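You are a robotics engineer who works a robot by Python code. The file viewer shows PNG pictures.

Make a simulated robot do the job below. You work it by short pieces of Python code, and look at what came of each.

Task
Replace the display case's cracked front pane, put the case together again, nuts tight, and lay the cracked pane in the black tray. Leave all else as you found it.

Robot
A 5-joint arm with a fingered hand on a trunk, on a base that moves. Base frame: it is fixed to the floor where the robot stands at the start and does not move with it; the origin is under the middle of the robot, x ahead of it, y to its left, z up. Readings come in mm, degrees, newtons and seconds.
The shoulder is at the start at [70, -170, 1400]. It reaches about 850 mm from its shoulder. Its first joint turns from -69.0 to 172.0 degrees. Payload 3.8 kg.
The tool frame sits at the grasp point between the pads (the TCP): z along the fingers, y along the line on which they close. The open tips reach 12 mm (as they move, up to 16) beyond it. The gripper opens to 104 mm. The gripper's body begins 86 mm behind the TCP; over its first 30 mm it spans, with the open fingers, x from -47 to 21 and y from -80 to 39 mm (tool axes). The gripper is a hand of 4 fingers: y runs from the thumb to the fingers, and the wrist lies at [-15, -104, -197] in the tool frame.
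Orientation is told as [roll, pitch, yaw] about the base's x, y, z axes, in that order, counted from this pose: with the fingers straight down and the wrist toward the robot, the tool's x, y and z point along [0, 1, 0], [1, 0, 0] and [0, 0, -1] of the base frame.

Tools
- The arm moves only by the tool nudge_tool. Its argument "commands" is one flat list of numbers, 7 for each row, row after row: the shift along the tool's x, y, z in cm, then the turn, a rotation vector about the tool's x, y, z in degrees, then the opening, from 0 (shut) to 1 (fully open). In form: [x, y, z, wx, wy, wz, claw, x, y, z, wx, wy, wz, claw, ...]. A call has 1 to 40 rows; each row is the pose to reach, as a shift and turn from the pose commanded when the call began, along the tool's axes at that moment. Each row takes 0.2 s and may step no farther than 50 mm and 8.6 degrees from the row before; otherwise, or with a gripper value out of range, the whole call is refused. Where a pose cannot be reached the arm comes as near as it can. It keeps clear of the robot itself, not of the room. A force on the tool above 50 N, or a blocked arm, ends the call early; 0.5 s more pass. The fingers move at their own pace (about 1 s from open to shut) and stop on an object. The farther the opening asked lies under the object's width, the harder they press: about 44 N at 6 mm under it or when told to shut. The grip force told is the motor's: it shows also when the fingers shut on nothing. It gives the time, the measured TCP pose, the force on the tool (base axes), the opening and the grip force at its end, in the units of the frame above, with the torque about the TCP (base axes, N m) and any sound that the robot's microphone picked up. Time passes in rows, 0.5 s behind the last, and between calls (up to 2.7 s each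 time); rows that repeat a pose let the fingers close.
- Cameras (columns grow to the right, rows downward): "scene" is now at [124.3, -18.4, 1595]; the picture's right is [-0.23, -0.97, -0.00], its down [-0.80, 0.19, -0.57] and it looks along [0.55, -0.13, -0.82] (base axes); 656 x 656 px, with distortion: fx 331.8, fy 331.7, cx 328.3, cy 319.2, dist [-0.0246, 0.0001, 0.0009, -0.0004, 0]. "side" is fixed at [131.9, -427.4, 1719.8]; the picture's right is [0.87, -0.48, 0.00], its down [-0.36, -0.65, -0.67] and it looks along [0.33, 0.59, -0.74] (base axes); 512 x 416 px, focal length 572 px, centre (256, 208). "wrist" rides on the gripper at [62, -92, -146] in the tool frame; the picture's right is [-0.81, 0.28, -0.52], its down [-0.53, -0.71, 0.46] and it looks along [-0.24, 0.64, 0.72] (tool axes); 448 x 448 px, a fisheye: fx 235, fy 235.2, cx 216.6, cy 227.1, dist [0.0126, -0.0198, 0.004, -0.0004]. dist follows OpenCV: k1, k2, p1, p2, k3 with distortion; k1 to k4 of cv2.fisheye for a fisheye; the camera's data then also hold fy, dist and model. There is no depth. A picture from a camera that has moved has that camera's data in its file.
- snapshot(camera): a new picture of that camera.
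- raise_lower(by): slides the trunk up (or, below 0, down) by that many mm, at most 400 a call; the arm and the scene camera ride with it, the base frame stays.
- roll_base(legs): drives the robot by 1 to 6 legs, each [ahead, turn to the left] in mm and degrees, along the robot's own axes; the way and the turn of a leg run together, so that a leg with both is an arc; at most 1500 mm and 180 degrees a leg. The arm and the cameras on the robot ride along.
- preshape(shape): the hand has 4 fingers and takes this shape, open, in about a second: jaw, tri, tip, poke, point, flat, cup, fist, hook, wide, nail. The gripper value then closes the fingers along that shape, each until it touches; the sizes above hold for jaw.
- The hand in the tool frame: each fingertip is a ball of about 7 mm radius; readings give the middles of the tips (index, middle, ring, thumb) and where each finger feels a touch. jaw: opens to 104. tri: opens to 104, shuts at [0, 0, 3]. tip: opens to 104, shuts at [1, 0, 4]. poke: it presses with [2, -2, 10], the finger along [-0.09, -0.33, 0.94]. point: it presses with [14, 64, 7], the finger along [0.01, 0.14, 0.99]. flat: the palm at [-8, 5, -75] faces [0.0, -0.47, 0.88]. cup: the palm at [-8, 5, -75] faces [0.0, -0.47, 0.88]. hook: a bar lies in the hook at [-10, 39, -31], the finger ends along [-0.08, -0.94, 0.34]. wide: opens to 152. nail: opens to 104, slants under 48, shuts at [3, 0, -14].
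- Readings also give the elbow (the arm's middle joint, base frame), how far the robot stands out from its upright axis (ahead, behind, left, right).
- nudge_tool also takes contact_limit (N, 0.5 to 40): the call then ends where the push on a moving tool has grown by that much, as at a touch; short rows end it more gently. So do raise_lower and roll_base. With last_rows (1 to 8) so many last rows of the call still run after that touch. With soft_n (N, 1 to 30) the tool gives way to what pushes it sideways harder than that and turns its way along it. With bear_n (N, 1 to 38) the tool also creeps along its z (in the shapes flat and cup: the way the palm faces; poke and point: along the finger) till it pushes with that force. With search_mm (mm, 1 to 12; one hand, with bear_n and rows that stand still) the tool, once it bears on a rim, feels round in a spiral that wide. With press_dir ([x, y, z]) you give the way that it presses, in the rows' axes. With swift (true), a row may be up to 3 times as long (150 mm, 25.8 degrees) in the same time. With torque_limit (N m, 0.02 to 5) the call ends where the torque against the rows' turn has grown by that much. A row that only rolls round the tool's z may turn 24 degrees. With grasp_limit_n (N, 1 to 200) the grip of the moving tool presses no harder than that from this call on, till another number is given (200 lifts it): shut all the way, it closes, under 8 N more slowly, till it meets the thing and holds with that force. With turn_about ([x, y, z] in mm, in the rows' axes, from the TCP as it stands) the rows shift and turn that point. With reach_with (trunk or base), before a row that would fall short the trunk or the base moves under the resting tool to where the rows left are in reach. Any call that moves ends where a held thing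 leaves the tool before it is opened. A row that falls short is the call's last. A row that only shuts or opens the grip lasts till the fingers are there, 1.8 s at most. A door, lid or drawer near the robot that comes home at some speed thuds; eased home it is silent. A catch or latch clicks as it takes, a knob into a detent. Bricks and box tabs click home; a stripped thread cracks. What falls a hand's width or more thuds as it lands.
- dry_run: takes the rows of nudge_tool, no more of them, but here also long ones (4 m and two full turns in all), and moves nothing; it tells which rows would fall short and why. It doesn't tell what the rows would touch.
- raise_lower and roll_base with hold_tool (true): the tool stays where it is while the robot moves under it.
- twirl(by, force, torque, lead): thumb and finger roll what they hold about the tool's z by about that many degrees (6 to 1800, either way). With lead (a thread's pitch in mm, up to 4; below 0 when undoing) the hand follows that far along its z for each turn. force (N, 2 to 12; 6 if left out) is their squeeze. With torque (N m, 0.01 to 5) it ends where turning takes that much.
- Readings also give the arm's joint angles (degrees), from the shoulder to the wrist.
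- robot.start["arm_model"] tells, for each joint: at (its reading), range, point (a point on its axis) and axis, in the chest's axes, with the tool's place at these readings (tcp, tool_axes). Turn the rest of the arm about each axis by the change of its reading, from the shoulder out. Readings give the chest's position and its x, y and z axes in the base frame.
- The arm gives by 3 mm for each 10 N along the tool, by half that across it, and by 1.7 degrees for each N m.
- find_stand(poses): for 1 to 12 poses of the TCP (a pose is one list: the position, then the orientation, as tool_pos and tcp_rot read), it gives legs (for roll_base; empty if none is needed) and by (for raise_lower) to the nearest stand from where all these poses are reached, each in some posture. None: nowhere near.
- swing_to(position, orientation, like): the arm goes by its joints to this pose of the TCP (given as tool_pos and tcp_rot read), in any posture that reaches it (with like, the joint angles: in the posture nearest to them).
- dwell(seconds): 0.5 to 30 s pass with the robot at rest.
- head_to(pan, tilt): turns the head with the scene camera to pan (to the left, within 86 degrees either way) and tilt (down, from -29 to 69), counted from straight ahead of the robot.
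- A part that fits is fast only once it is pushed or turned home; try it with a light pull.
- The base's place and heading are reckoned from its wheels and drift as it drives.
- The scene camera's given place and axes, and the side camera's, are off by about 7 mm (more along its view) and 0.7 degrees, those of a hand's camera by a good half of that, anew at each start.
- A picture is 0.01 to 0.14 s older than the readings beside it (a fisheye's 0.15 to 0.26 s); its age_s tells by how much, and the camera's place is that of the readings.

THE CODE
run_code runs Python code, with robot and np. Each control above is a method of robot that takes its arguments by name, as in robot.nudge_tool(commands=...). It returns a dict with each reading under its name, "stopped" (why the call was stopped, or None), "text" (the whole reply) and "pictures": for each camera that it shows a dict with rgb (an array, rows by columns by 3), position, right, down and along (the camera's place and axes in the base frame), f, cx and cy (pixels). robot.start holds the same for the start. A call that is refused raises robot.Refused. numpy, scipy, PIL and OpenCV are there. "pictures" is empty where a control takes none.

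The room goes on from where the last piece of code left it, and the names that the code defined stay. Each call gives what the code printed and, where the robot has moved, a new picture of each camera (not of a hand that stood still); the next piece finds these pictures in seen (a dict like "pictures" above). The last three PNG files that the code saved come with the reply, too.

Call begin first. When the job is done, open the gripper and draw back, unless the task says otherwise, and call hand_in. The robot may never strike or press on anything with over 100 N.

Request:
begin()

```text
The code runs in /workdir/runs/start0.
time_s: 0.0
tool_pos: [456.3, -413.3, 1027.5]
tcp_rot: [0.1, 0.0, 0.0]
contact_force: [1.4, 0.0, 0.3]
moment: [-0.01, 0.01, -0.01]
width: 103.3
grasp_force: 0.0
shape: jaw
fingertips: [[5.7, 58.3, 3.4], [-10.5, 59.4, 3.9], [-27.5, 58.6, 0.9], [0.7, -58.9, 1.4]]
joint angles: [-53.0, 114.9, 0.0, 107.0, 0.0, -17.0, 114.9]
elbow: [201.9, -476.4, 1465.0]
trunk travel left (down, up): [-853.0, 87.0]
robot x, y, heading: [-0.3, 1.4, -0.0]
stands out: [533.0, 272.0, 309.0, 550.0]
chest position: [0.1, 0.2, 1400.9]
chest axes: [[1.0, 0.0, 0.0], [0.0, 1.0, 0.0003], [0.0, -0.0003, 1.0]]
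head pan, tilt: [-13.6, 55.3]
at 0 s; pictures: scene, wrist, side
```

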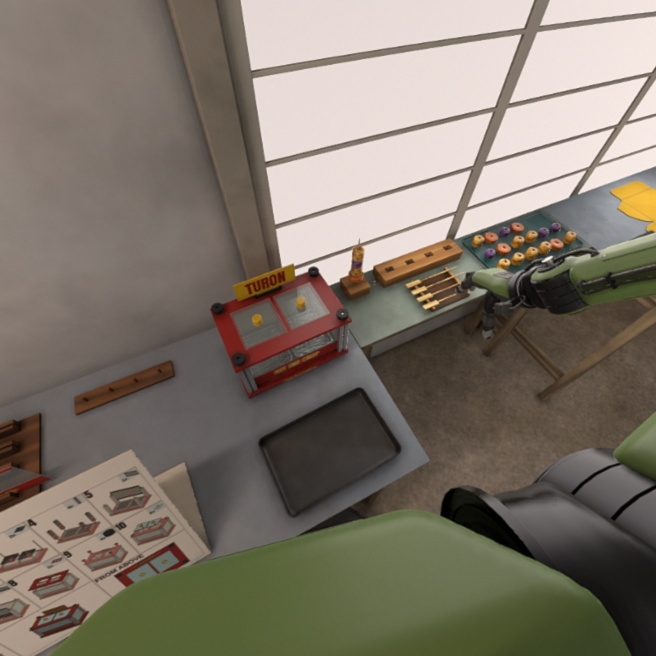

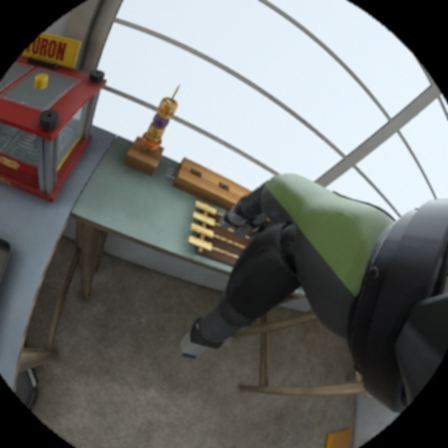

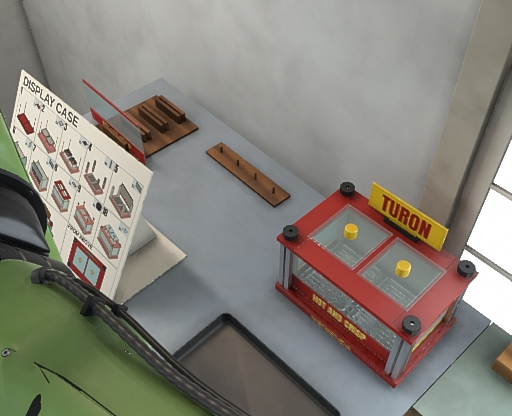

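```python
import numpy as np, cv2, json
from PIL import Image
print({k:(v if k!='pictures' else list(v)) for k,v in robot.start.items()})
for k,p in robot.start['pictures'].items():
    print(k,{a:b for a,b in p.items() if a!='rgb'})
def save(p,name,box=None,s=2):
    im=p['rgb'] if isinstance(p,dict) else p
    if box: im=im[box[1]:box[3],box[0]:box[2]]
    im=cv2.resize(im,None,fx=s,fy=s,interpolation=cv2.INTER_CUBIC)
    Image.fromarray(im).save(name)
P=robot.start['pictures']
save(P['side'],'a.png',s=2.5)
save(P['scene'],'b.png',(0,230,450,656),s=2.5)
```

```text
{'stopped': None, 'text': 'time_s: 0.0\ntool_pos: [456.3, -413.3, 1027.5]\ntcp_rot: [0.1, 0.0, 0.0]\ncontact_force: [1.4, 0.0, 0.3]\nmoment: [-0.01, 0.01, -0.01]\nwidth: 103.3\ngrasp_force: 0.0\nshape: jaw\nfingertips: [[5.7, 58.3, 3.4], [-10.5, 59.4, 3.9], [-27.5, 58.6, 0.9], [0.7, -58.9, 1.4]]\njoint angles: [-53.0, 114.9, 0.0, 107.0, 0.0, -17.0, 114.9]\nelbow: [201.9, -476.4, 1465.0]\ntrunk travel left (down, up): [-853.0, 87.0]\nrobot x, y, heading: [-0.3, 1.4, -0.0]\nstands out: [533.0, 272.0, 309.0, 550.0]\nchest position: [0.1, 0.2, 1400.9]\nchest axes: [[1.0, 0.0, 0.0], [0.0, 1.0, 0.0003], [0.0, -0.0003, 1.0]]\nhead pan, tilt: [-13.6, 55.3]', 'time_s': 0.0, 'tool_pos': [456.3, -413.3, 1027.5], 'tcp_rot': [0.1, 0.0, 0.0], 'contact_force': [1.4, 0.0, 0.3], 'moment': [-0.01, 0.01, -0.01], 'width': 103.3, 'grasp_force': 0.0, 'shape': 'jaw', 'fingertips': [[5.7, 58.3, 3.4], [-10.5, 59.4, 3.9], [-27.5, 58.6, 0.9], [0.7, -58.9, 1.4]], 'joint angles': [-53.0, 114.9, 0.0, 107.0, 0.0, -17.0, 114.9], 'elbow': [201.9, -476.4, 1465.0], 'trunk travel left (down, up)': [-853.0, 87.0], 'robot x, y, heading': [-0.3, 1.4, -0.0], 'stands out': [533.0, 272.0, 309.0, 550.0], 'chest position': [0.1, 0.2, 1400.9], 'chest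 axes': [[1.0, 0.0, 0.0], [0.0, 1.0, 0.0003], [0.0, -0.0003, 1.0]], 'head pan, tilt': [-13.6, 55.3], 'pictures': ['scene', 'wrist', 'side'], 'arm_model': {'at': [-53.0, 114.94, 0.0, 106.96, 0.0, -16.96, 114.93], 'range': [[-66.0, 170.0], [-23.0, 147.0], [0.0, 0.0], [2.0, 144.0], [0.0, 0.0], [-115.0, 115.0], [-172.0, 172.0]], 'point': [[69.9, -100.0, 0.1], [69.9, -169.2, 0.1], [104.2, -261.6, 26.0], [202.1, -477.1, 62.7], [260.2, -478.8, -13.0], [352.2, -427.8, -174.6], [385.3, -427.9, -218.5]], 'axis': [[0.0, -1.0, 0.0003], [-0.6019, 0.0002, 0.7986], [0.0, 0.0, 0.0], [0.7241, 0.4218, 0.5456], [0.0, 0.0, 0.0], [0.7241, 0.4218, 0.5456], [0.6018, -0.0002, -0.7986]], 'slides': [False, False, False, False, False, False, False], 'tcp': [456.7, -412.9, -371.8], 'tool_axes': [[-0.0001, 1.0, -0.0003], [1.0, 0.0001, 0.0], [0.0, -0.0003, -1.0]]}}
scene {'position': array([ 124.3,  -18.4, 1595. ]), 'right': array([-2.35e-01, -9.72e-01, -3.00e-04]), 'down': array([-0.7995,  0.1934, -0.5687]), 'along': array([ 0.5529, -0.1334, -0.8225]), 'f': 331.8, 'cx': 328.3, 'cy': 319.2, 'fy': 331.7, 'dist': array([-0.0246,  0.0001,  0.0009, -0.0004,  0.    ]), 'model': 'radial', 'age_s': 0.031}
wrist {'position': array([ 365.3, -352.2, 1173.5]), 'right': array([ 0.2749, -0.811 ,  0.5165]), 'down': array([-0.7131, -0.5323, -0.4563]), 'along': array([ 0.6449, -0.2429, -0.7246]), 'f': 235.0, 'cx': 216.6, 'cy': 227.1, 'fy': 235.2, 'dist': array([ 0.0126, -0.0198,  0.004 , -0.0004]), 'model': 'fisheye', 'age_s': 0.173}
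side {'position': array([ 131.9, -427.4, 1719.8]), 'right': array([ 0.8745, -0.485 ,  0.    ]), 'down': array([-0.3592, -0.6478, -0.6718]), 'along': array([ 0.3258,  0.5875, -0.7407]), 'f': 571.5, 'cx': 256.0, 'cy': 208.0, 'age_s': 0.032}
at 0 s; pictures: a.png, b.png
```

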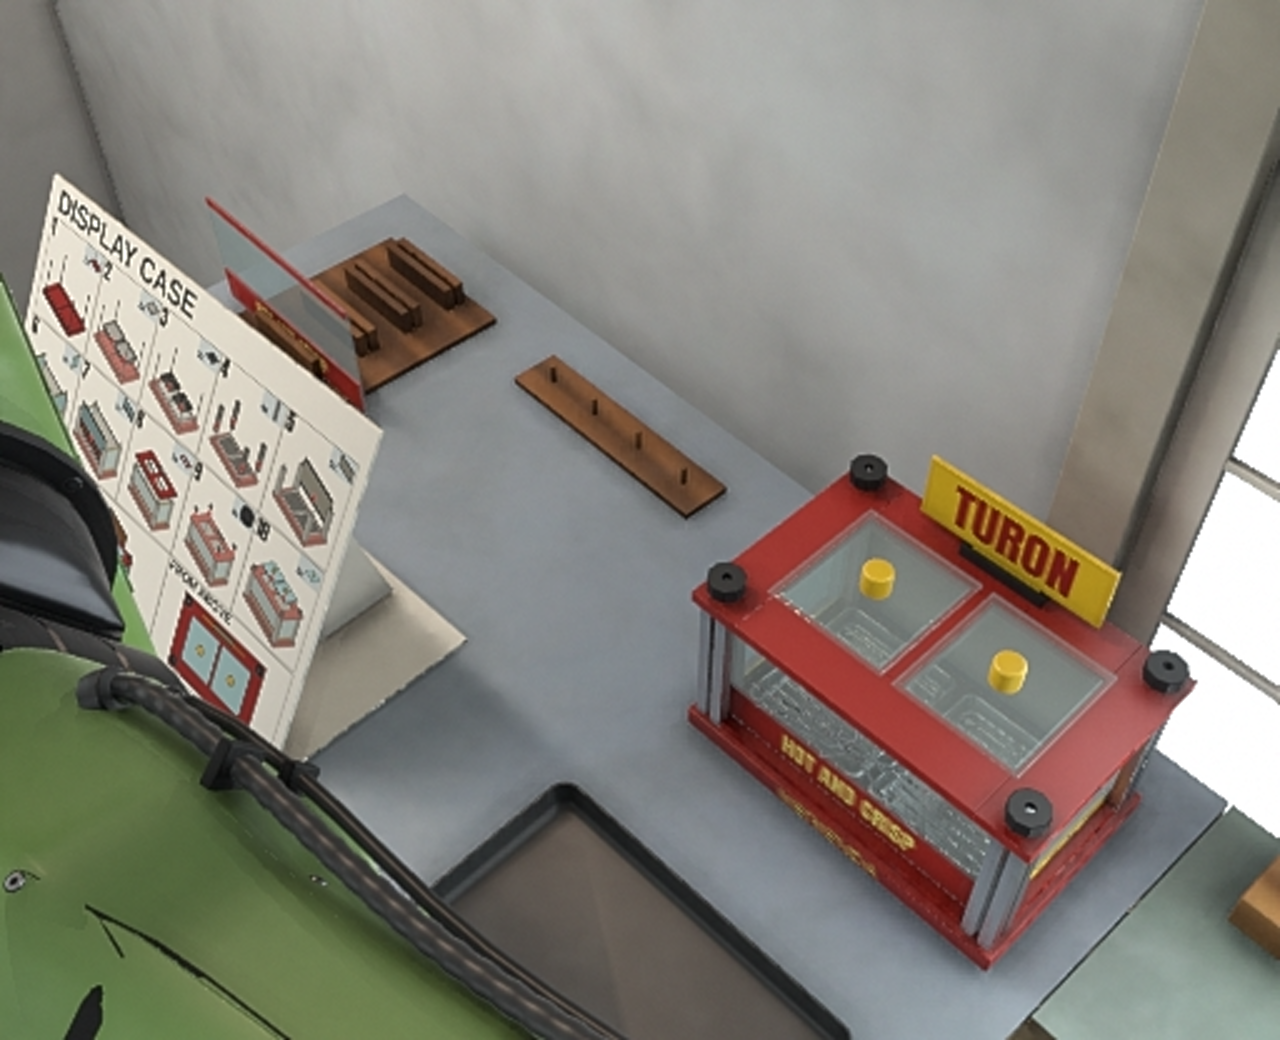

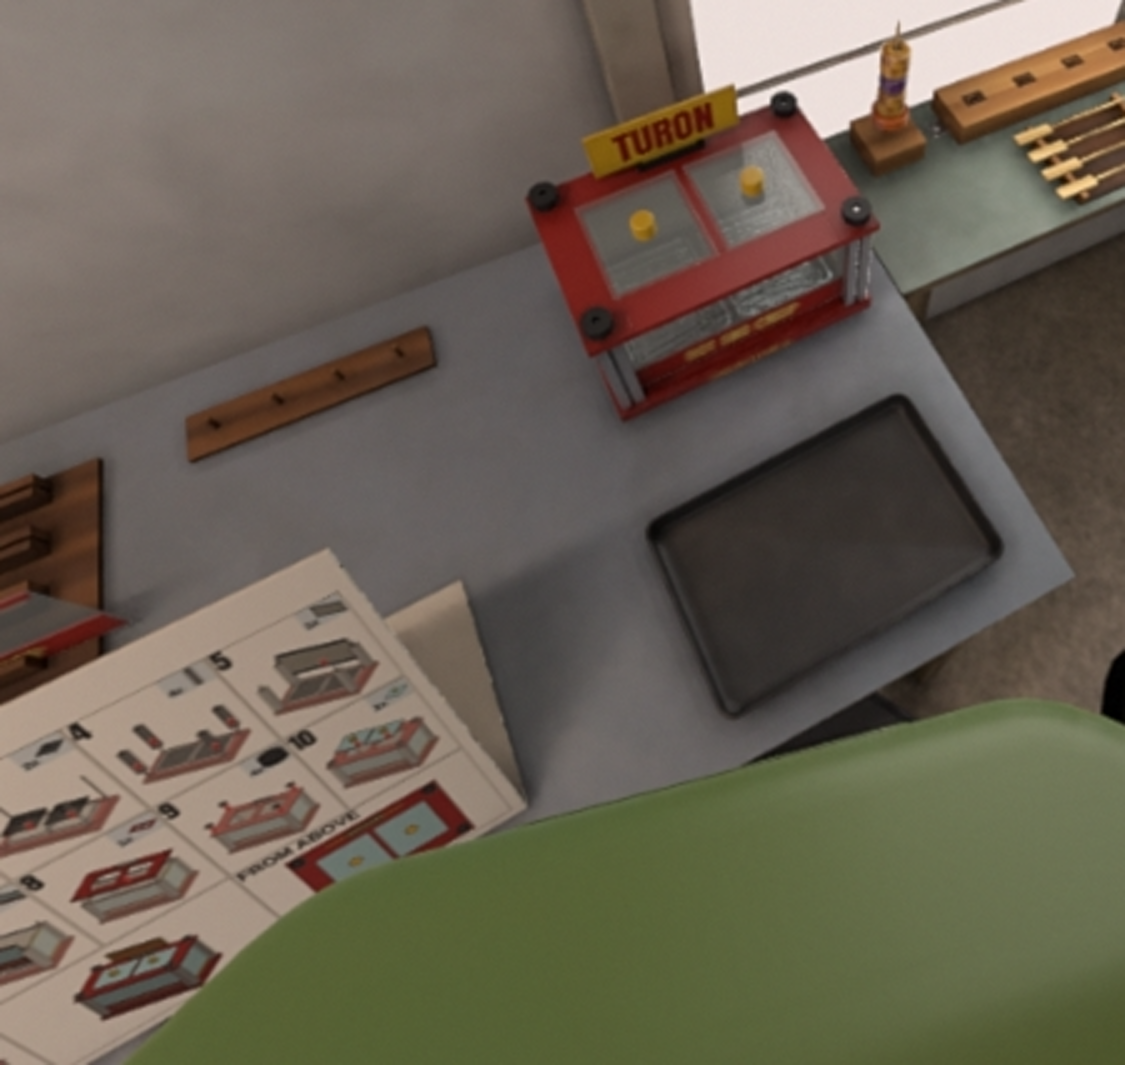

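```python
r=robot.head_to(pan=50,tilt=50)
print(r['text'])
s=robot.snapshot(camera='scene')
print(s.keys())
p=s['pictures']['scene']
save(p,'a.png',s=2)
```

```text
time_s: 1.7
tool_pos: [456.3, -413.3, 1027.5]
tcp_rot: [0.1, 0.0, 0.0]
contact_force: [-0.8, 0.1, -0.3]
moment: [0.02, 0.0, 0.02]
width: 103.3
grasp_force: 0.1
shape: jaw
fingertips: [[5.7, 58.3, 3.4], [-10.5, 59.4, 3.9], [-27.5, 58.6, 0.9], [0.7, -58.9, 1.4]]
joint angles: [-53.0, 114.9, 0.0, 107.0, 0.0, -17.0, 114.9]
elbow: [201.9, -476.4, 1465.0]
trunk travel left (down, up): [-853.0, 87.0]
robot x, y, heading: [-0.3, 1.4, -0.0]
stands out: [533.0, 272.0, 309.0, 550.0]
chest position: [0.0, 0.2, 1400.9]
chest axes: [[1.0, 0.0, 0.0], [0.0, 1.0, 0.0003], [0.0, -0.0003, 1.0]]
head pan, tilt: [49.9, 50.0]
dict_keys(['stopped', 'text', 'taken', 'pictures'])
at 2 s; pictures: scene, wrist, side, a.png
```

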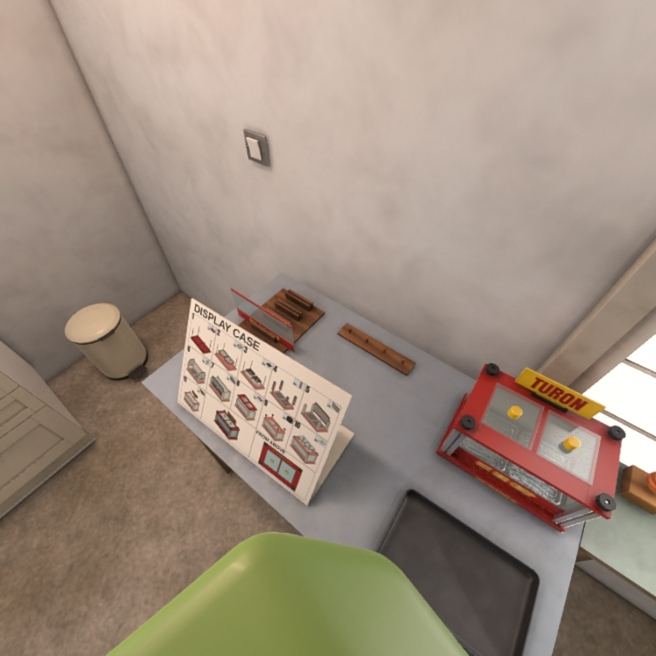

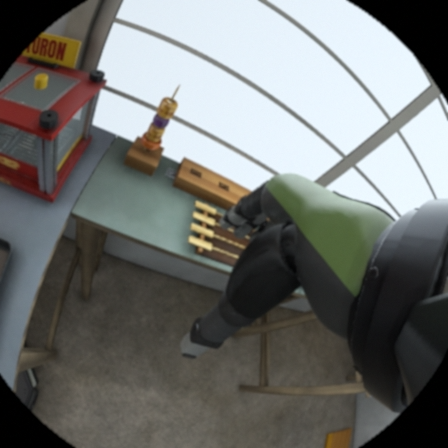

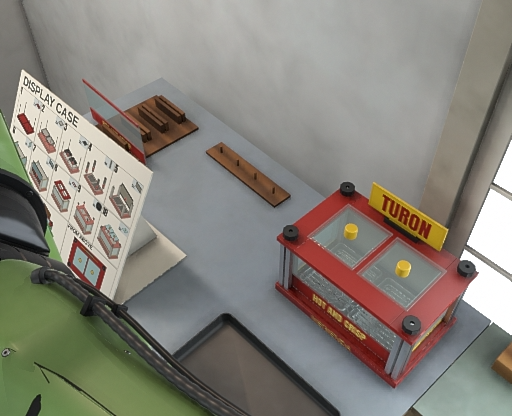

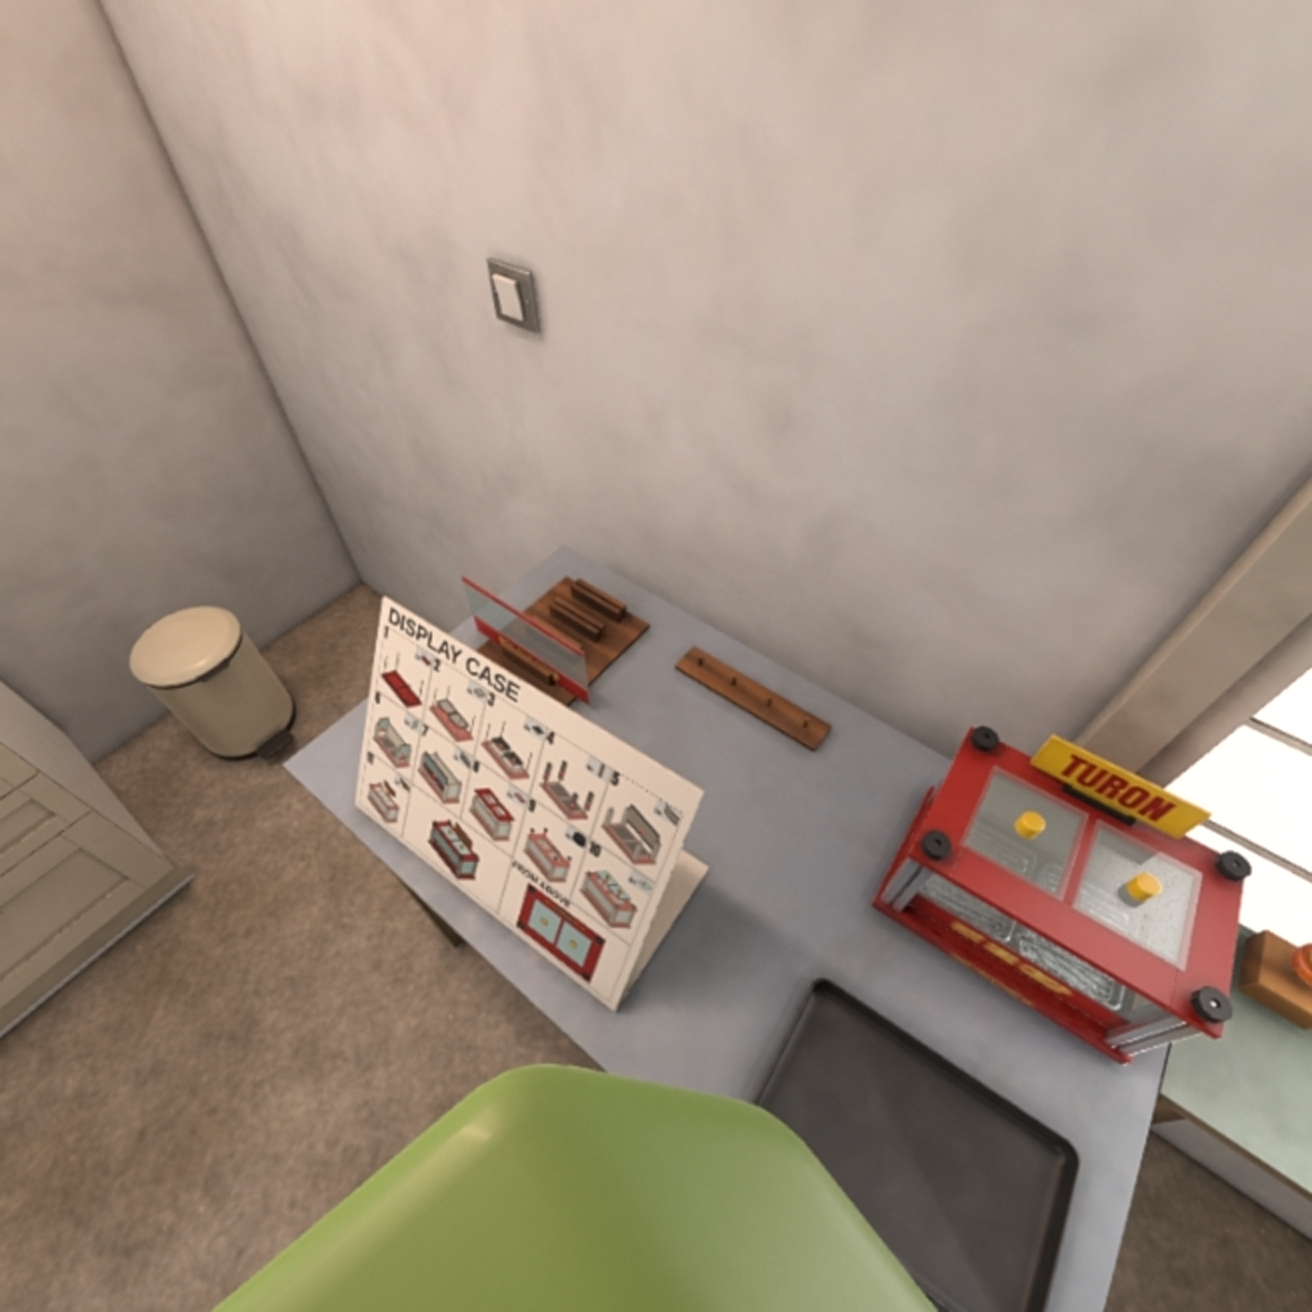

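```python
from scipy.spatial.transform import Rotation as Rot
from scipy.optimize import least_squares
np.set_printoptions(precision=1,suppress=True)
def camR(p):
    M=np.stack([p['right'],p['down'],p['along']],1)
    u,s,vt=np.linalg.svd(M); return u@vt
def Kof(p): return np.array([[p['f'],0,p['cx']],[0,p.get('fy',p['f']),p['cy']],[0,0,1.]])
def ray(p,uv):
    pt=np.array(uv,float).reshape(-1,1,2)
    m=p.get('model')
    if m=='fisheye': n=cv2.fisheye.undistortPoints(pt,Kof(p),np.array(p['dist'],float))
    else: n=cv2.undistortPoints(pt,Kof(p),np.array(p.get('dist',np.zeros(5)),float))
    n=n.reshape(-1,2); d=np.c_[n,np.ones(len(n))]@camR(p).T
    d/=np.linalg.norm(d,axis=1,keepdims=True)
    return d[0] if np.ndim(uv)==1 else d
def proj(p,X):
    X=np.array(X,float); one=X.ndim==1
    c=(X.reshape(-1,3)-p['position'])@camR(p)
    if p.get('model')=='fisheye':
        r=np.hypot(c[:,0],c[:,1]); th=np.arctan2(r,c[:,2]); k=p['dist']
        td=th*(1+k[0]*th**2+k[1]*th**4+k[2]*th**6+k[3]*th**8)
        x=c[:,0]/np.maximum(r,1e-9)*td; y=c[:,1]/np.maximum(r,1e-9)*td
    else:
        x=c[:,0]/c[:,2]; y=c[:,1]/c[:,2]
        if 'dist' in p:
            k1,k2,p1,p2,k3=p['dist']; r2=x*x+y*y; g=1+k1*r2+k2*r2**2+k3*r2**3
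            x,y=x*g+2*p1*x*y+p2*(r2+2*x*x), y*g+p1*(r2+2*y*y)+2*p2*x*y
    uv=np.c_[p['f']*x+p['cx'],p.get('fy',p['f'])*y+p['cy']]
    return uv[0] if one else uv
def onz(p,uv,z):
    d=ray(p,uv); return p['position']+d*((z-p['position'][2])/d[...,2])[...,None]
def tri(*obs):
    A=np.zeros((3,3));b=np.zeros(3)
    for p,uv in obs:
        d=ray(p,uv);M=np.eye(3)-np.outer(d,d);A+=M;b+=M@p['position']
    X=np.linalg.solve(A,b)
    return X,[np.round(proj(p,X)-np.array(uv),1).tolist() for p,uv in obs]
def plane_view(p,O,ex,ey,w,h,res=0.5):
    u,v=np.meshgrid(np.arange(0,w,res),np.arange(0,h,res))
    X=np.array(O)+u[...,None]*np.array(ex)+v[...,None]*np.array(ey)
    uv=proj(p,X.reshape(-1,3)).reshape(u.shape+(2,)).astype(np.float32)
    return cv2.remap(p['rgb'],uv[...,0],uv[...,1],cv2.INTER_CUBIC)
S0=P['scene'];D0=P['side'];S1=p;W0=P['wrist']
pts={'nutFL':((727,578),(597,321),(936,845)),'nutBL':((868,468),(543,194),(985,738)),'nutFR':((1029,809),(856,210),(1212,1003)),'nutBR':((1166,668),(784,102),(1233,864)),
'knobL':((877,571),(642,220),(1030,822)),'knobR':((1009,663),(752,178),(1146,886)),
'baseFR':((987,968),(870,305),(1127,1060)),'baseFL':((690,720),(624,419),(875,905)),
'boardTR':((383,433),(329,549),(704,792)),'pegR_front':((688,517),(436,366),(815,750)),'pegL_front':((516,382),(192,462),(676,667)),
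'rackBR':((496,321),(101,459),(649,627)),'signTL':((934,456),(584,137),(1052,735)),'signTR':((1119,570),(735,85),(1209,814))}
for k,(a,b,c) in pts.items():
    print(k,*tri((D0,np.array(a)/2.5-.3),(S0,np.array(b)/2.5+[0,230]-.3),(S1,np.array(c)/2-.25)))
for k,(a,c) in {'boardTL':((56,174),(385,597)),'paneTL':((208,199),(464,579)),'tableBL':((405,195),(564,546))}.items():
    print(k,*tri((D0,np.array(a)/2.5-.3),(S1,np.array(c)/2-.25)))
```

```text
nutFL [483.7  86.9 978.1] [[-0.1, 0.0], [0.5, 1.3], [0.8, -1.3]]
nutBL [625.1 123.5 982.2] [[0.1, -0.2], [0.5, 1.3], [0.7, -1.0]]
nutFR [ 545.4 -153.   978.4] [[-0.8, 0.9], [0.2, 0.3], [0.6, -1.3]]
nutBR [ 687.3 -115.6  981.1] [[-0.3, 0.5], [-0.0, 0.8], [1.2, -1.0]]
knobL [572.3  38.6 984.6] [[0.1, 0.0], [0.1, 1.5], [1.2, -1.1]]
knobR [597.4 -66.8 985.9] [[-1.0, 1.2], [0.2, 0.5], [1.0, -1.7]]
baseFR [ 536.3 -172.6  812.6] [[-0.6, 0.4], [0.4, -0.6], [-0.7, -0.5]]
baseFL [466.8  97.7 809.4] [[0.3, -0.6], [1.0, 0.8], [-0.1, -1.0]]
boardTR [ 313.6  248.2 1060.5] [[1.0, -1.2], [1.3, 1.7], [-0.2, -0.5]]
pegR_front [573.6 283.8 804.1] [[0.1, -0.4], [0.8, 0.5], [-0.1, -0.5]]
pegL_front [522.2 517.1 802.1] [[0.9, -1.4], [1.3, 1.3], [-0.2, -0.2]]
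rackBR [541.9 603.4 806.3] [[0.8, -1.4], [1.4, 2.1], [0.2, -0.6]]
signTL [ 639.2   74.7 1031.4] [[0.6, -0.6], [-0.1, 1.8], [1.3, -0.6]]
signTR [ 673.6  -66.8 1032.6] [[-1.0, 1.7], [-0.5, 0.4], [1.7, -1.2]]
boardTL [ 198.6  663.3 1053.2] [[1.3, -1.0], [-1.0, 1.1]]
paneTL [326.4 765.  923.1] [[0.8, -0.9], [-0.6, 0.8]]
tableBL [546.1 849.3 801.5] [[0.5, -0.7], [-0.3, 0.6]]
at 2 s; pictures: none, as the robot has not moved
```

```python
a=np.radians(14.4); EX=np.array([np.cos(a),np.sin(a),0]); EY=np.array([-np.sin(a),np.cos(a),0]); EZ=np.array([0,0,1.])
TL=np.array([198.6,663.3,1056]);TR=np.array([313.6,248.2,1058])
BR=onz(S1,(616/2,1008/2),802); print(BR)
ex=(TR-TL)/np.linalg.norm(TR-TL); ey=BR-TR; ey-=ex*(ey@ex); print(np.linalg.norm(ey)); ey/=np.linalg.norm(ey); print(ey*100)
Image.fromarray(plane_view(S1,TL-10*ex-10*ey,ex,ey,460,330,0.33)).save('a.png')
Image.fromarray(plane_view(D0,TL-10*ex-10*ey,ex,ey,460,330,0.33)).save('b.png')
im=plane_view(S1,[850,1000,800],[0,-1,0],[-1,0,0],1400,900,1.)
for y in range(1000,-400,-100): cv2.line(im,(1000-y,0),(1000-y,900),(255,255,0),1); cv2.putText(im,str(y),(1000-y+2,12),0,0.4,(255,255,0))
for x in range(800,-50,-100): cv2.line(im,(0,850-x),(1400,850-x),(255,255,0),1); cv2.putText(im,str(x),(2,850-x-2),0,0.4,(255,255,0))
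Image.fromarray(im).save('c.png')
```

```text
[167.5 207.2 802. ]
297.6055231287123
[-49. -14. -86.]
at 2 s; pictures: a.png, b.png, c.png
```

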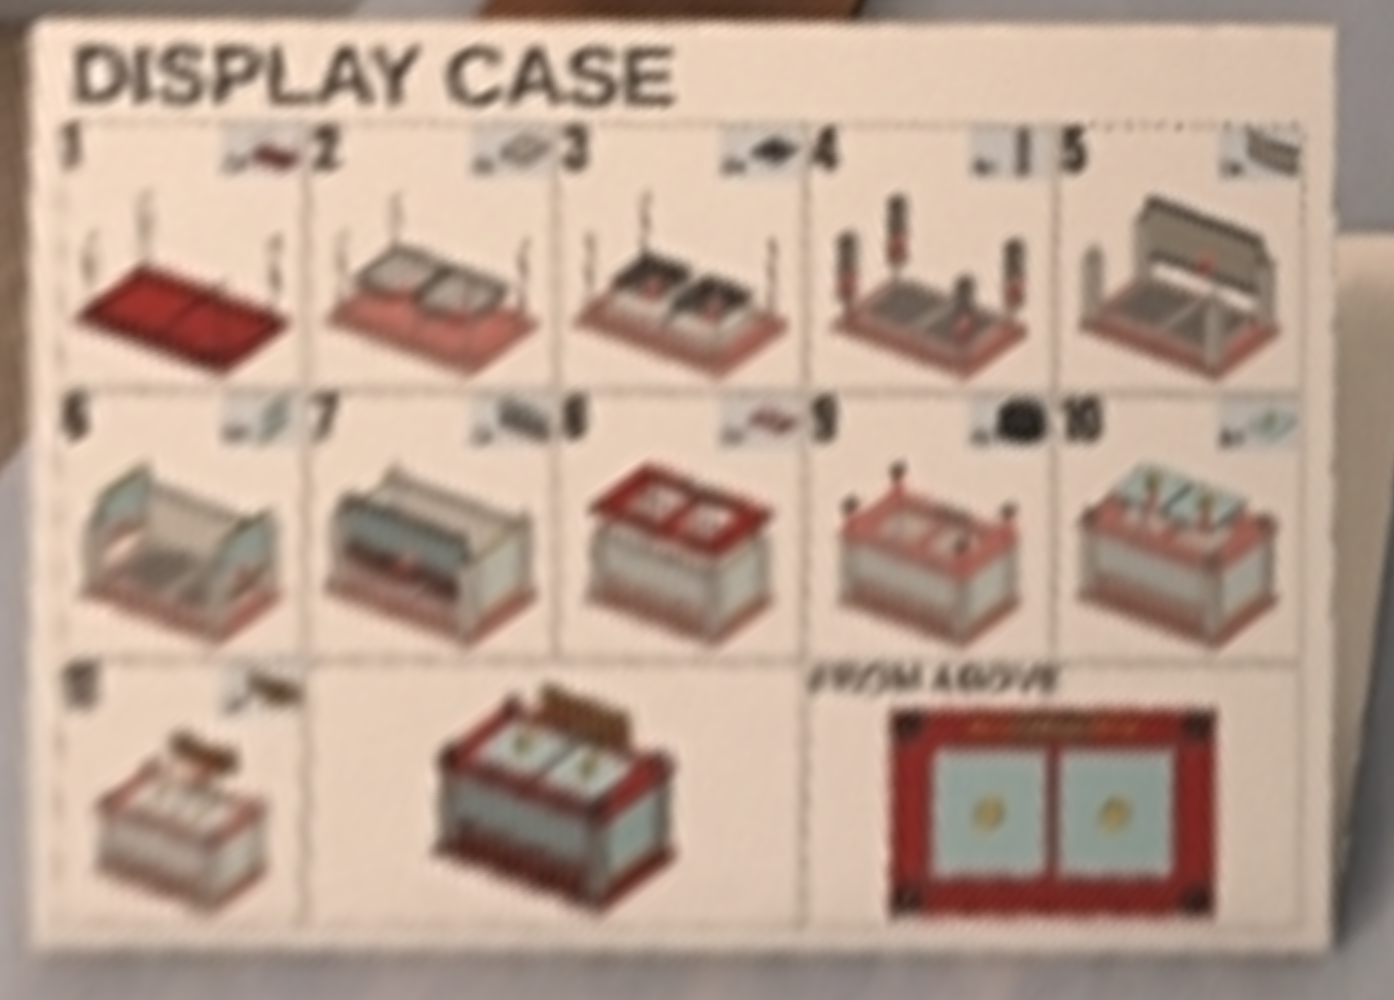

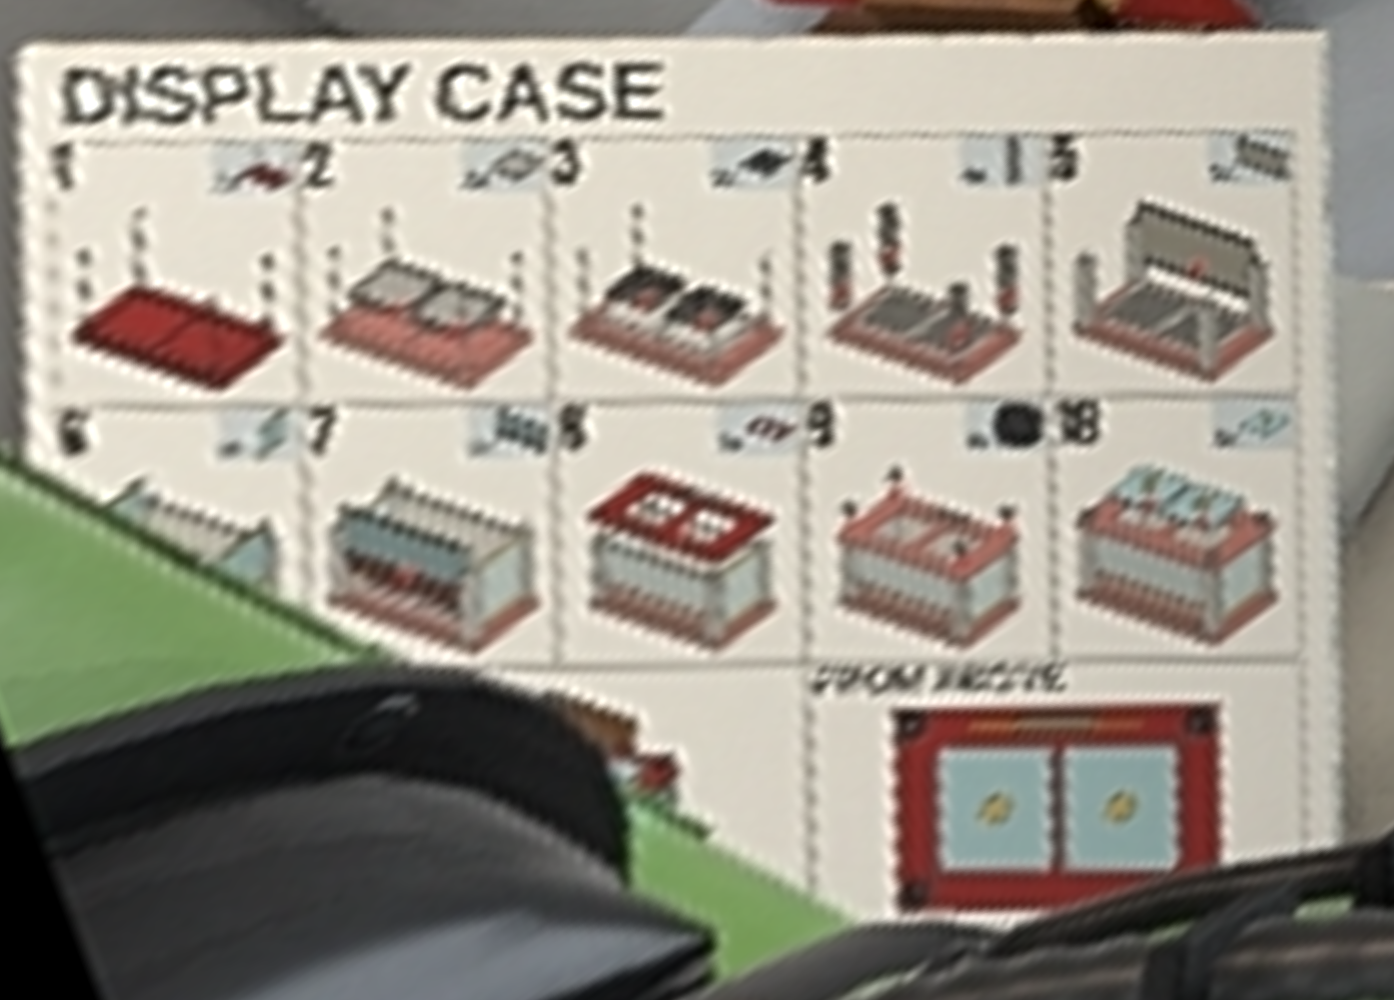

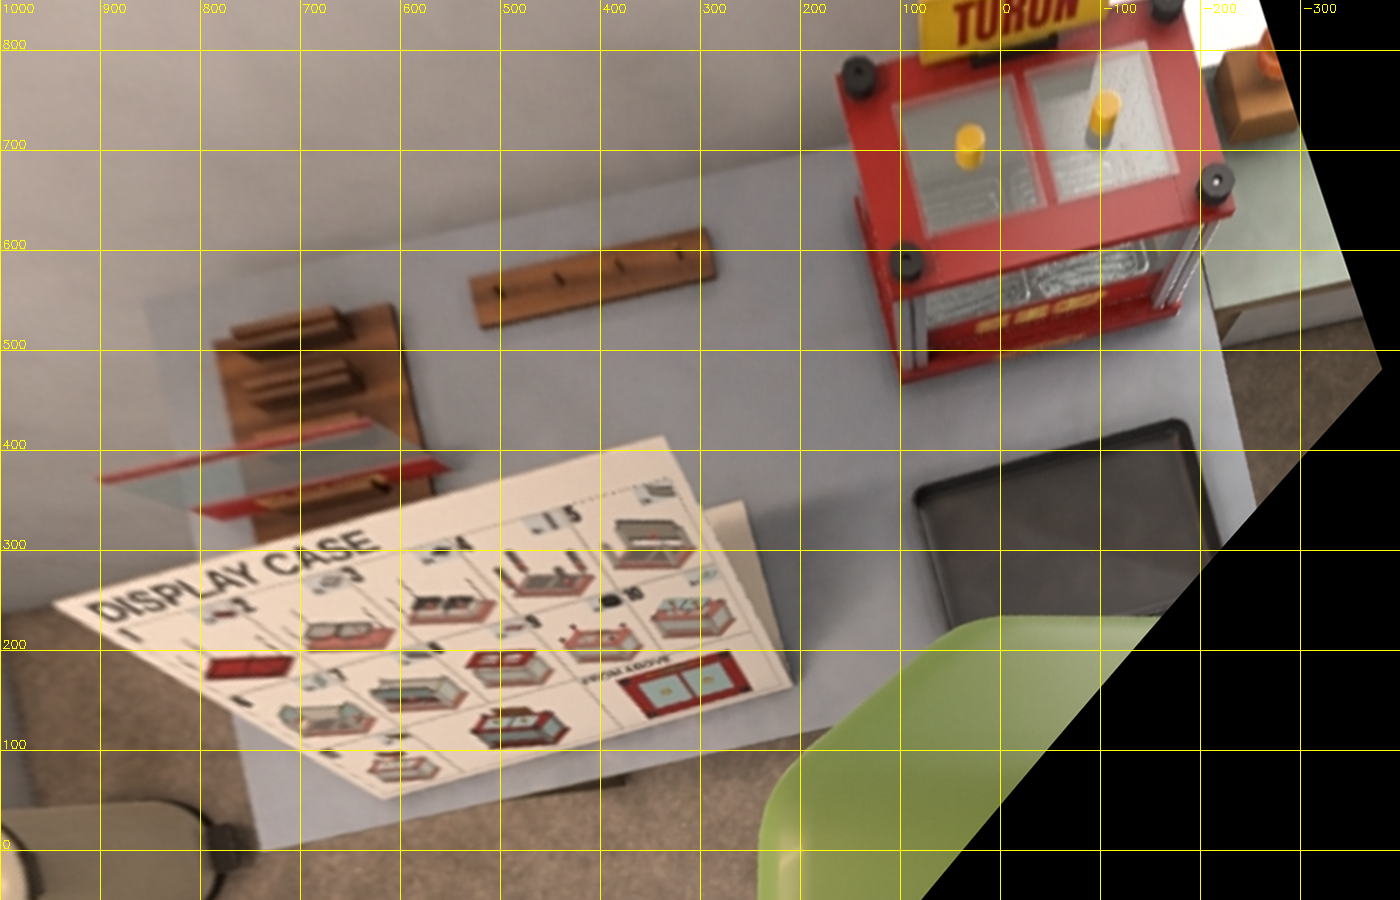

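```python
AM=robot.start['arm_model']
JI=[0,1,3,5,6]
q0=np.array(AM['at'])[JI]; JP=np.array(AM['point'])[JI]; JA=np.array(AM['axis'])[JI]; JA/=np.linalg.norm(JA,axis=1,keepdims=True); JR=np.array(AM['range'])[JI]
T0=np.array(AM['tcp']); R0=np.array(AM['tool_axes']).T
RB=np.array([[0,1,0],[1,0,0],[0,0,-1.]]).T
def rpy2R(r): return Rot.from_euler('xyz',r,degrees=True).as_matrix()@RB
def R2rpy(R): return Rot.from_matrix(R@RB.T).as_euler('xyz',degrees=True)
def rod(a,t):
    K=np.array([[0,-a[2],a[1]],[a[2],0,-a[0]],[-a[1],a[0],0]]); return np.eye(3)+np.sin(t)*K+(1-np.cos(t))*K@K
def fk(q):
    R=np.eye(3);t=np.zeros(3);pts=[]
    for i in range(5):
        pts.append(R@JP[i]+t)
        Ri=rod(JA[i],np.radians(q[i]-q0[i])); t=t+R@(JP[i]-Ri@JP[i]); R=R@Ri
    return R@T0+t,R@R0,np.array(pts)
def ik(pos,R,base=(0,0,0),seeds=None,n=12):
    Rz=Rot.from_euler('z',base[2],degrees=True).as_matrix()
    pl=Rz.T@(np.array(pos,float)-[base[0],base[1],0]); Rl=Rz.T@R
    def f(v):
        p_,R_,_=fk(v[:5]); return np.r_[p_+[0,0,v[5]]-pl,Rot.from_matrix(R_@Rl.T).as_rotvec()*300]
    lo=np.r_[JR[:,0],548];hi=np.r_[JR[:,1],1487]
    out=[];rng=np.random.default_rng(0)
    if seeds is None: seeds=[np.r_[q0,1400]]+[lo+(hi-lo)*rng.random(6) for _ in range(n)]
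    for s in seeds:
        o=least_squares(f,np.clip(s,lo+1e-3,hi-1e-3),bounds=(lo,hi),x_scale=[1,1,1,1,1,10],max_nfev=60)
        if np.linalg.norm(o.fun)<1 and not any(np.abs(o.x-x).max()<2 for x in out): out.append(o.x)
    return out
print(fk(q0)); print(fk(np.zeros(5)))
for nm,pos in [('FL',(484,87,975)),('FR',(545,-153,975)),('BL',(625,123,975)),('BR',(687,-115,975)),('peg',(590,320,820))]:
    for yaw in (-30,0,14,45,75,104,140):
        print(nm,yaw,ik(pos,rpy2R([0,0,yaw]),n=5))
print(onz(S0,(428,461),800))
```

```text
(array([ 456.7, -412.9, -371.8]), array([[-0.,  1.,  0.],
       [ 1.,  0., -0.],
       [-0.,  0., -1.]]), array([[  69.9, -100. ,    0.1],
       [  69.9, -169.2,    0.1],
       [ 202.1, -477.1,   62.7],
       [ 352.2, -427.8, -174.6],
       [ 385.3, -427.9, -218.5]]))
(array([  34.8, -154.4, -843.4]), array([[ 0. ,  0.8, -0.6],
       [ 1. , -0. , -0. ],
       [-0. , -0.6, -0.8]]), array([[  69.9, -100. ,    0.1],
       [  69.9, -169.2,    0.1],
       [  99.6, -169.3, -339.5],
       [  70.1, -169.4, -623. ],
       [  70. , -169.4, -678. ]]))
FL -30 []
FL 0 []
FL 14 []
FL 45 []
FL 75 []
FL 104 []
FL 140 []
FR -30 []
FR 0 [array([   9.6,   -0.1,   89.3,  -62. ,   -0. , 1487. ]), array([  15.6,   -0.1,  108.7,  -87.3,   -0. , 1356.1])]
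FR 14 []
FR 45 []
FR 75 []
FR 104 []
FR 140 []
BL -30 []
BL 0 []
BL 14 []
BL 45 []
BL 75 []
BL 104 []
BL 140 []
BR -30 []
BR 0 [array([123.7,  -3.5,   2. , -88.7,   3.5, 818.3])]
BR 14 []
BR 45 []
BR 75 []
BR 104 []
BR 140 []
peg -30 []
peg 0 []
peg 14 []
peg 45 []
peg 75 []
peg 104 []
peg 140 []
[ 227.2 -274.9  800. ]
at 2 s; pictures: none, as the robot has not moved
```

```python
for row in ([0,0,-10,0,0,0,1],[10,0,0,0,0,0,1],[0,10,0,0,0,0,1],[26,9,-5,0,0,0,1],[50,3,-5,0,0,0,1],[0,0,0,0,0,-30,1],[0,0,0,0,0,30,1]):
    r=robot.dry_run(commands=row); print(row,r['text'],'\n')
for yaw in (0,14,60,104):
    r=robot.find_stand(poses=[[484,87,975,0,0,yaw]]); print(yaw,r['text'])
    r=robot.find_stand(poses=[[484,87,975,0,0,yaw],[545,-153,975,0,0,yaw],[625,123,975,0,0,yaw],[687,-115,975,0,0,yaw]]); print(yaw,r['text'])
```

```text
[0, 0, -10, 0, 0, 0, 1] would fall short: row 1 (row 1: the arm can't take that pose from this posture; short by 100.0 mm and 0.0 degrees; no clear posture reaches the last pose from here; with reach_with the robot looks for a place from which the rows are in reach)
fingertips at the last pose, as now bent (base frame): [[515.0, -407.0, 1125.0], [516.0, -424.0, 1124.0], [516.0, -441.0, 1128.0], [398.0, -413.0, 1126.0]] 

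[10, 0, 0, 0, 0, 0, 1] would fall short: row 1 (row 1: the arm can't take that pose from this posture; short by 90.0 mm and 0.0 degrees; no clear posture reaches the last pose from here; it does with the tool turned by [-21.0, 21.0, 0.0] degrees about the base axes; with reach_with the robot looks for a place from which the rows are in reach)
fingertips at the last pose, as now bent (base frame): [[515.0, -307.0, 1025.0], [516.0, -324.0, 1024.0], [516.0, -341.0, 1028.0], [398.0, -313.0, 1026.0]] 

[0, 10, 0, 0, 0, 0, 1] would fall short: row 1 (row 1: the arm can't take that pose from this posture; short by 98.0 mm and 0.0 degrees; no clear posture reaches the last pose from here; it does with the base 100.0 mm ahead and 0.0 to the left; with reach_with the robot looks for a place from which the rows are in reach)
fingertips at the last pose, as now bent (base frame): [[615.0, -407.0, 1025.0], [616.0, -424.0, 1024.0], [616.0, -441.0, 1028.0], [498.0, -413.0, 1026.0]] 

[26, 9, -5, 0, 0, 0, 1] would fall short: row 1 (row 1: the arm can't take that pose from this posture; short by 268.0 mm and 0.0 degrees; another posture of the arm reaches the last pose; with reach_with the robot looks for a place from which the rows are in reach)
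fingertips at the last pose, as now bent (base frame): [[605.0, -147.0, 1075.0], [606.0, -164.0, 1074.0], [606.0, -181.0, 1078.0], [488.0, -153.0, 1076.0]] 

[50, 3, -5, 0, 0, 0, 1] would fall short: row 1 (row 1: the arm can't take that pose from this posture; short by 489.0 mm and 0.0 degrees; no clear posture reaches the last pose from here; with reach_with the robot looks for a place from which the rows are in reach)
fingertips at the last pose, as now bent (base frame): [[545.0, 93.0, 1075.0], [546.0, 76.0, 1074.0], [546.0, 59.0, 1078.0], [428.0, 87.0, 1076.0]] 

[0, 0, 0, 0, 0, -30, 1] would fall short: row 1 (row 1: the arm can't take that pose from this posture; short by 2.0 mm and 26.0 degrees; no clear posture reaches the last pose from here; with reach_with the robot looks for a place from which the rows are in reach)
fingertips at the last pose, as now bent (base frame): [[504.0, -379.0, 1025.0], [513.0, -393.0, 1024.0], [522.0, -408.0, 1028.0], [406.0, -443.0, 1026.0]] 

[0, 0, 0, 0, 0, 30, 1] would fall short: row 1 (row 1: the arm can't take that pose from this posture; short by 2.0 mm and 26.0 degrees; no clear posture reaches the last pose from here; it does with the tool turned by [13.0, -7.0, 0.0] degrees about the base axes; with reach_with the robot looks for a place from which the rows are in reach)
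fingertips at the last pose, as now bent (base frame): [[510.0, -437.0, 1025.0], [502.0, -452.0, 1024.0], [494.0, -467.0, 1028.0], [406.0, -384.0, 1026.0]] 

0 legs: [[0.0, -90.0], [-300.0, 0.0], [0.0, 75.0]]
by: 0.0
0 legs: None
by: None
14 legs: [[0.0, -90.0], [-75.0, 0.0], [0.0, 120.0]]
by: 0.0
14 legs: None
by: None
60 legs: [[0.0, -56.3], [-270.4, 0.0], [0.0, 86.3]]
by: -100.0
60 legs: None
by: None
104 legs: [[0.0, 71.6], [237.2, 0.0], [0.0, -56.6]]
by: -100.0
104 legs: None
by: None
at 2 s; pictures: scene, wrist, side
```

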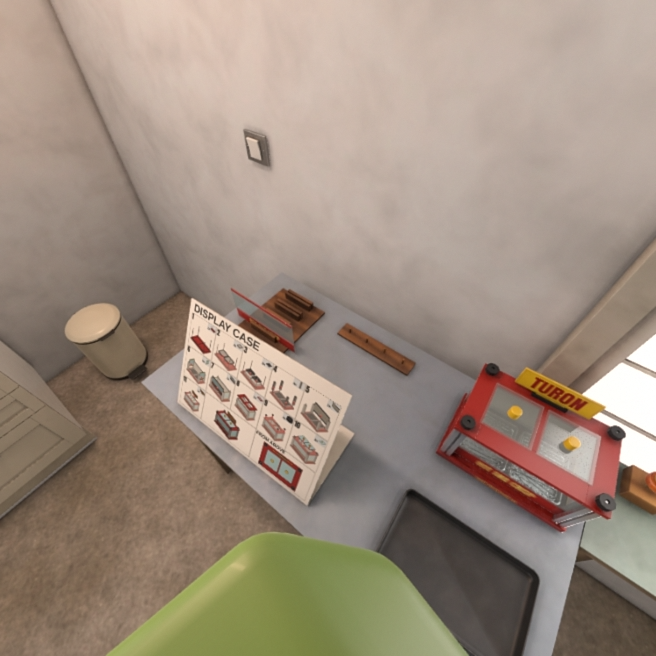

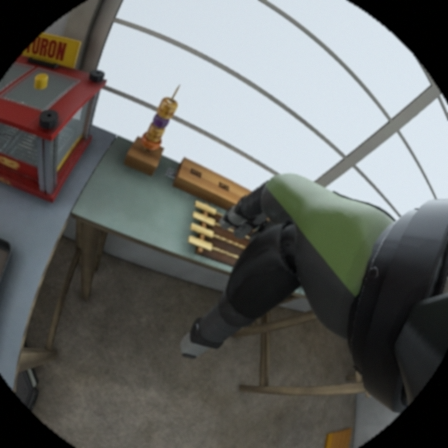

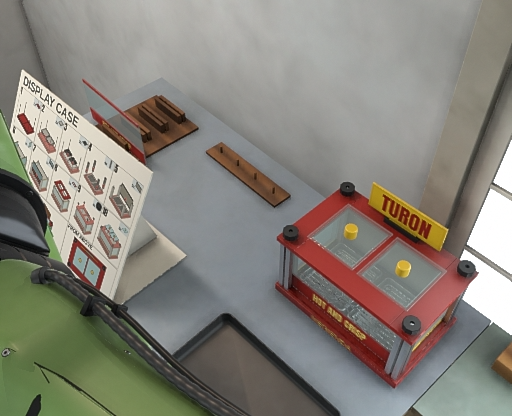

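```python
import time
def snap(c): return robot.snapshot(camera=c)['pictures'][c]
robot.head_to(pan=-65,tilt=45); Sa=snap('scene'); save(Sa,'a.png',s=2)
robot.head_to(pan=85,tilt=45); Sb=snap('scene'); save(Sb,'b.png',s=1.5)
robot.head_to(pan=0,tilt=55)
```

```text
at 9 s; pictures: scene, wrist, side, a.png, b.png
```

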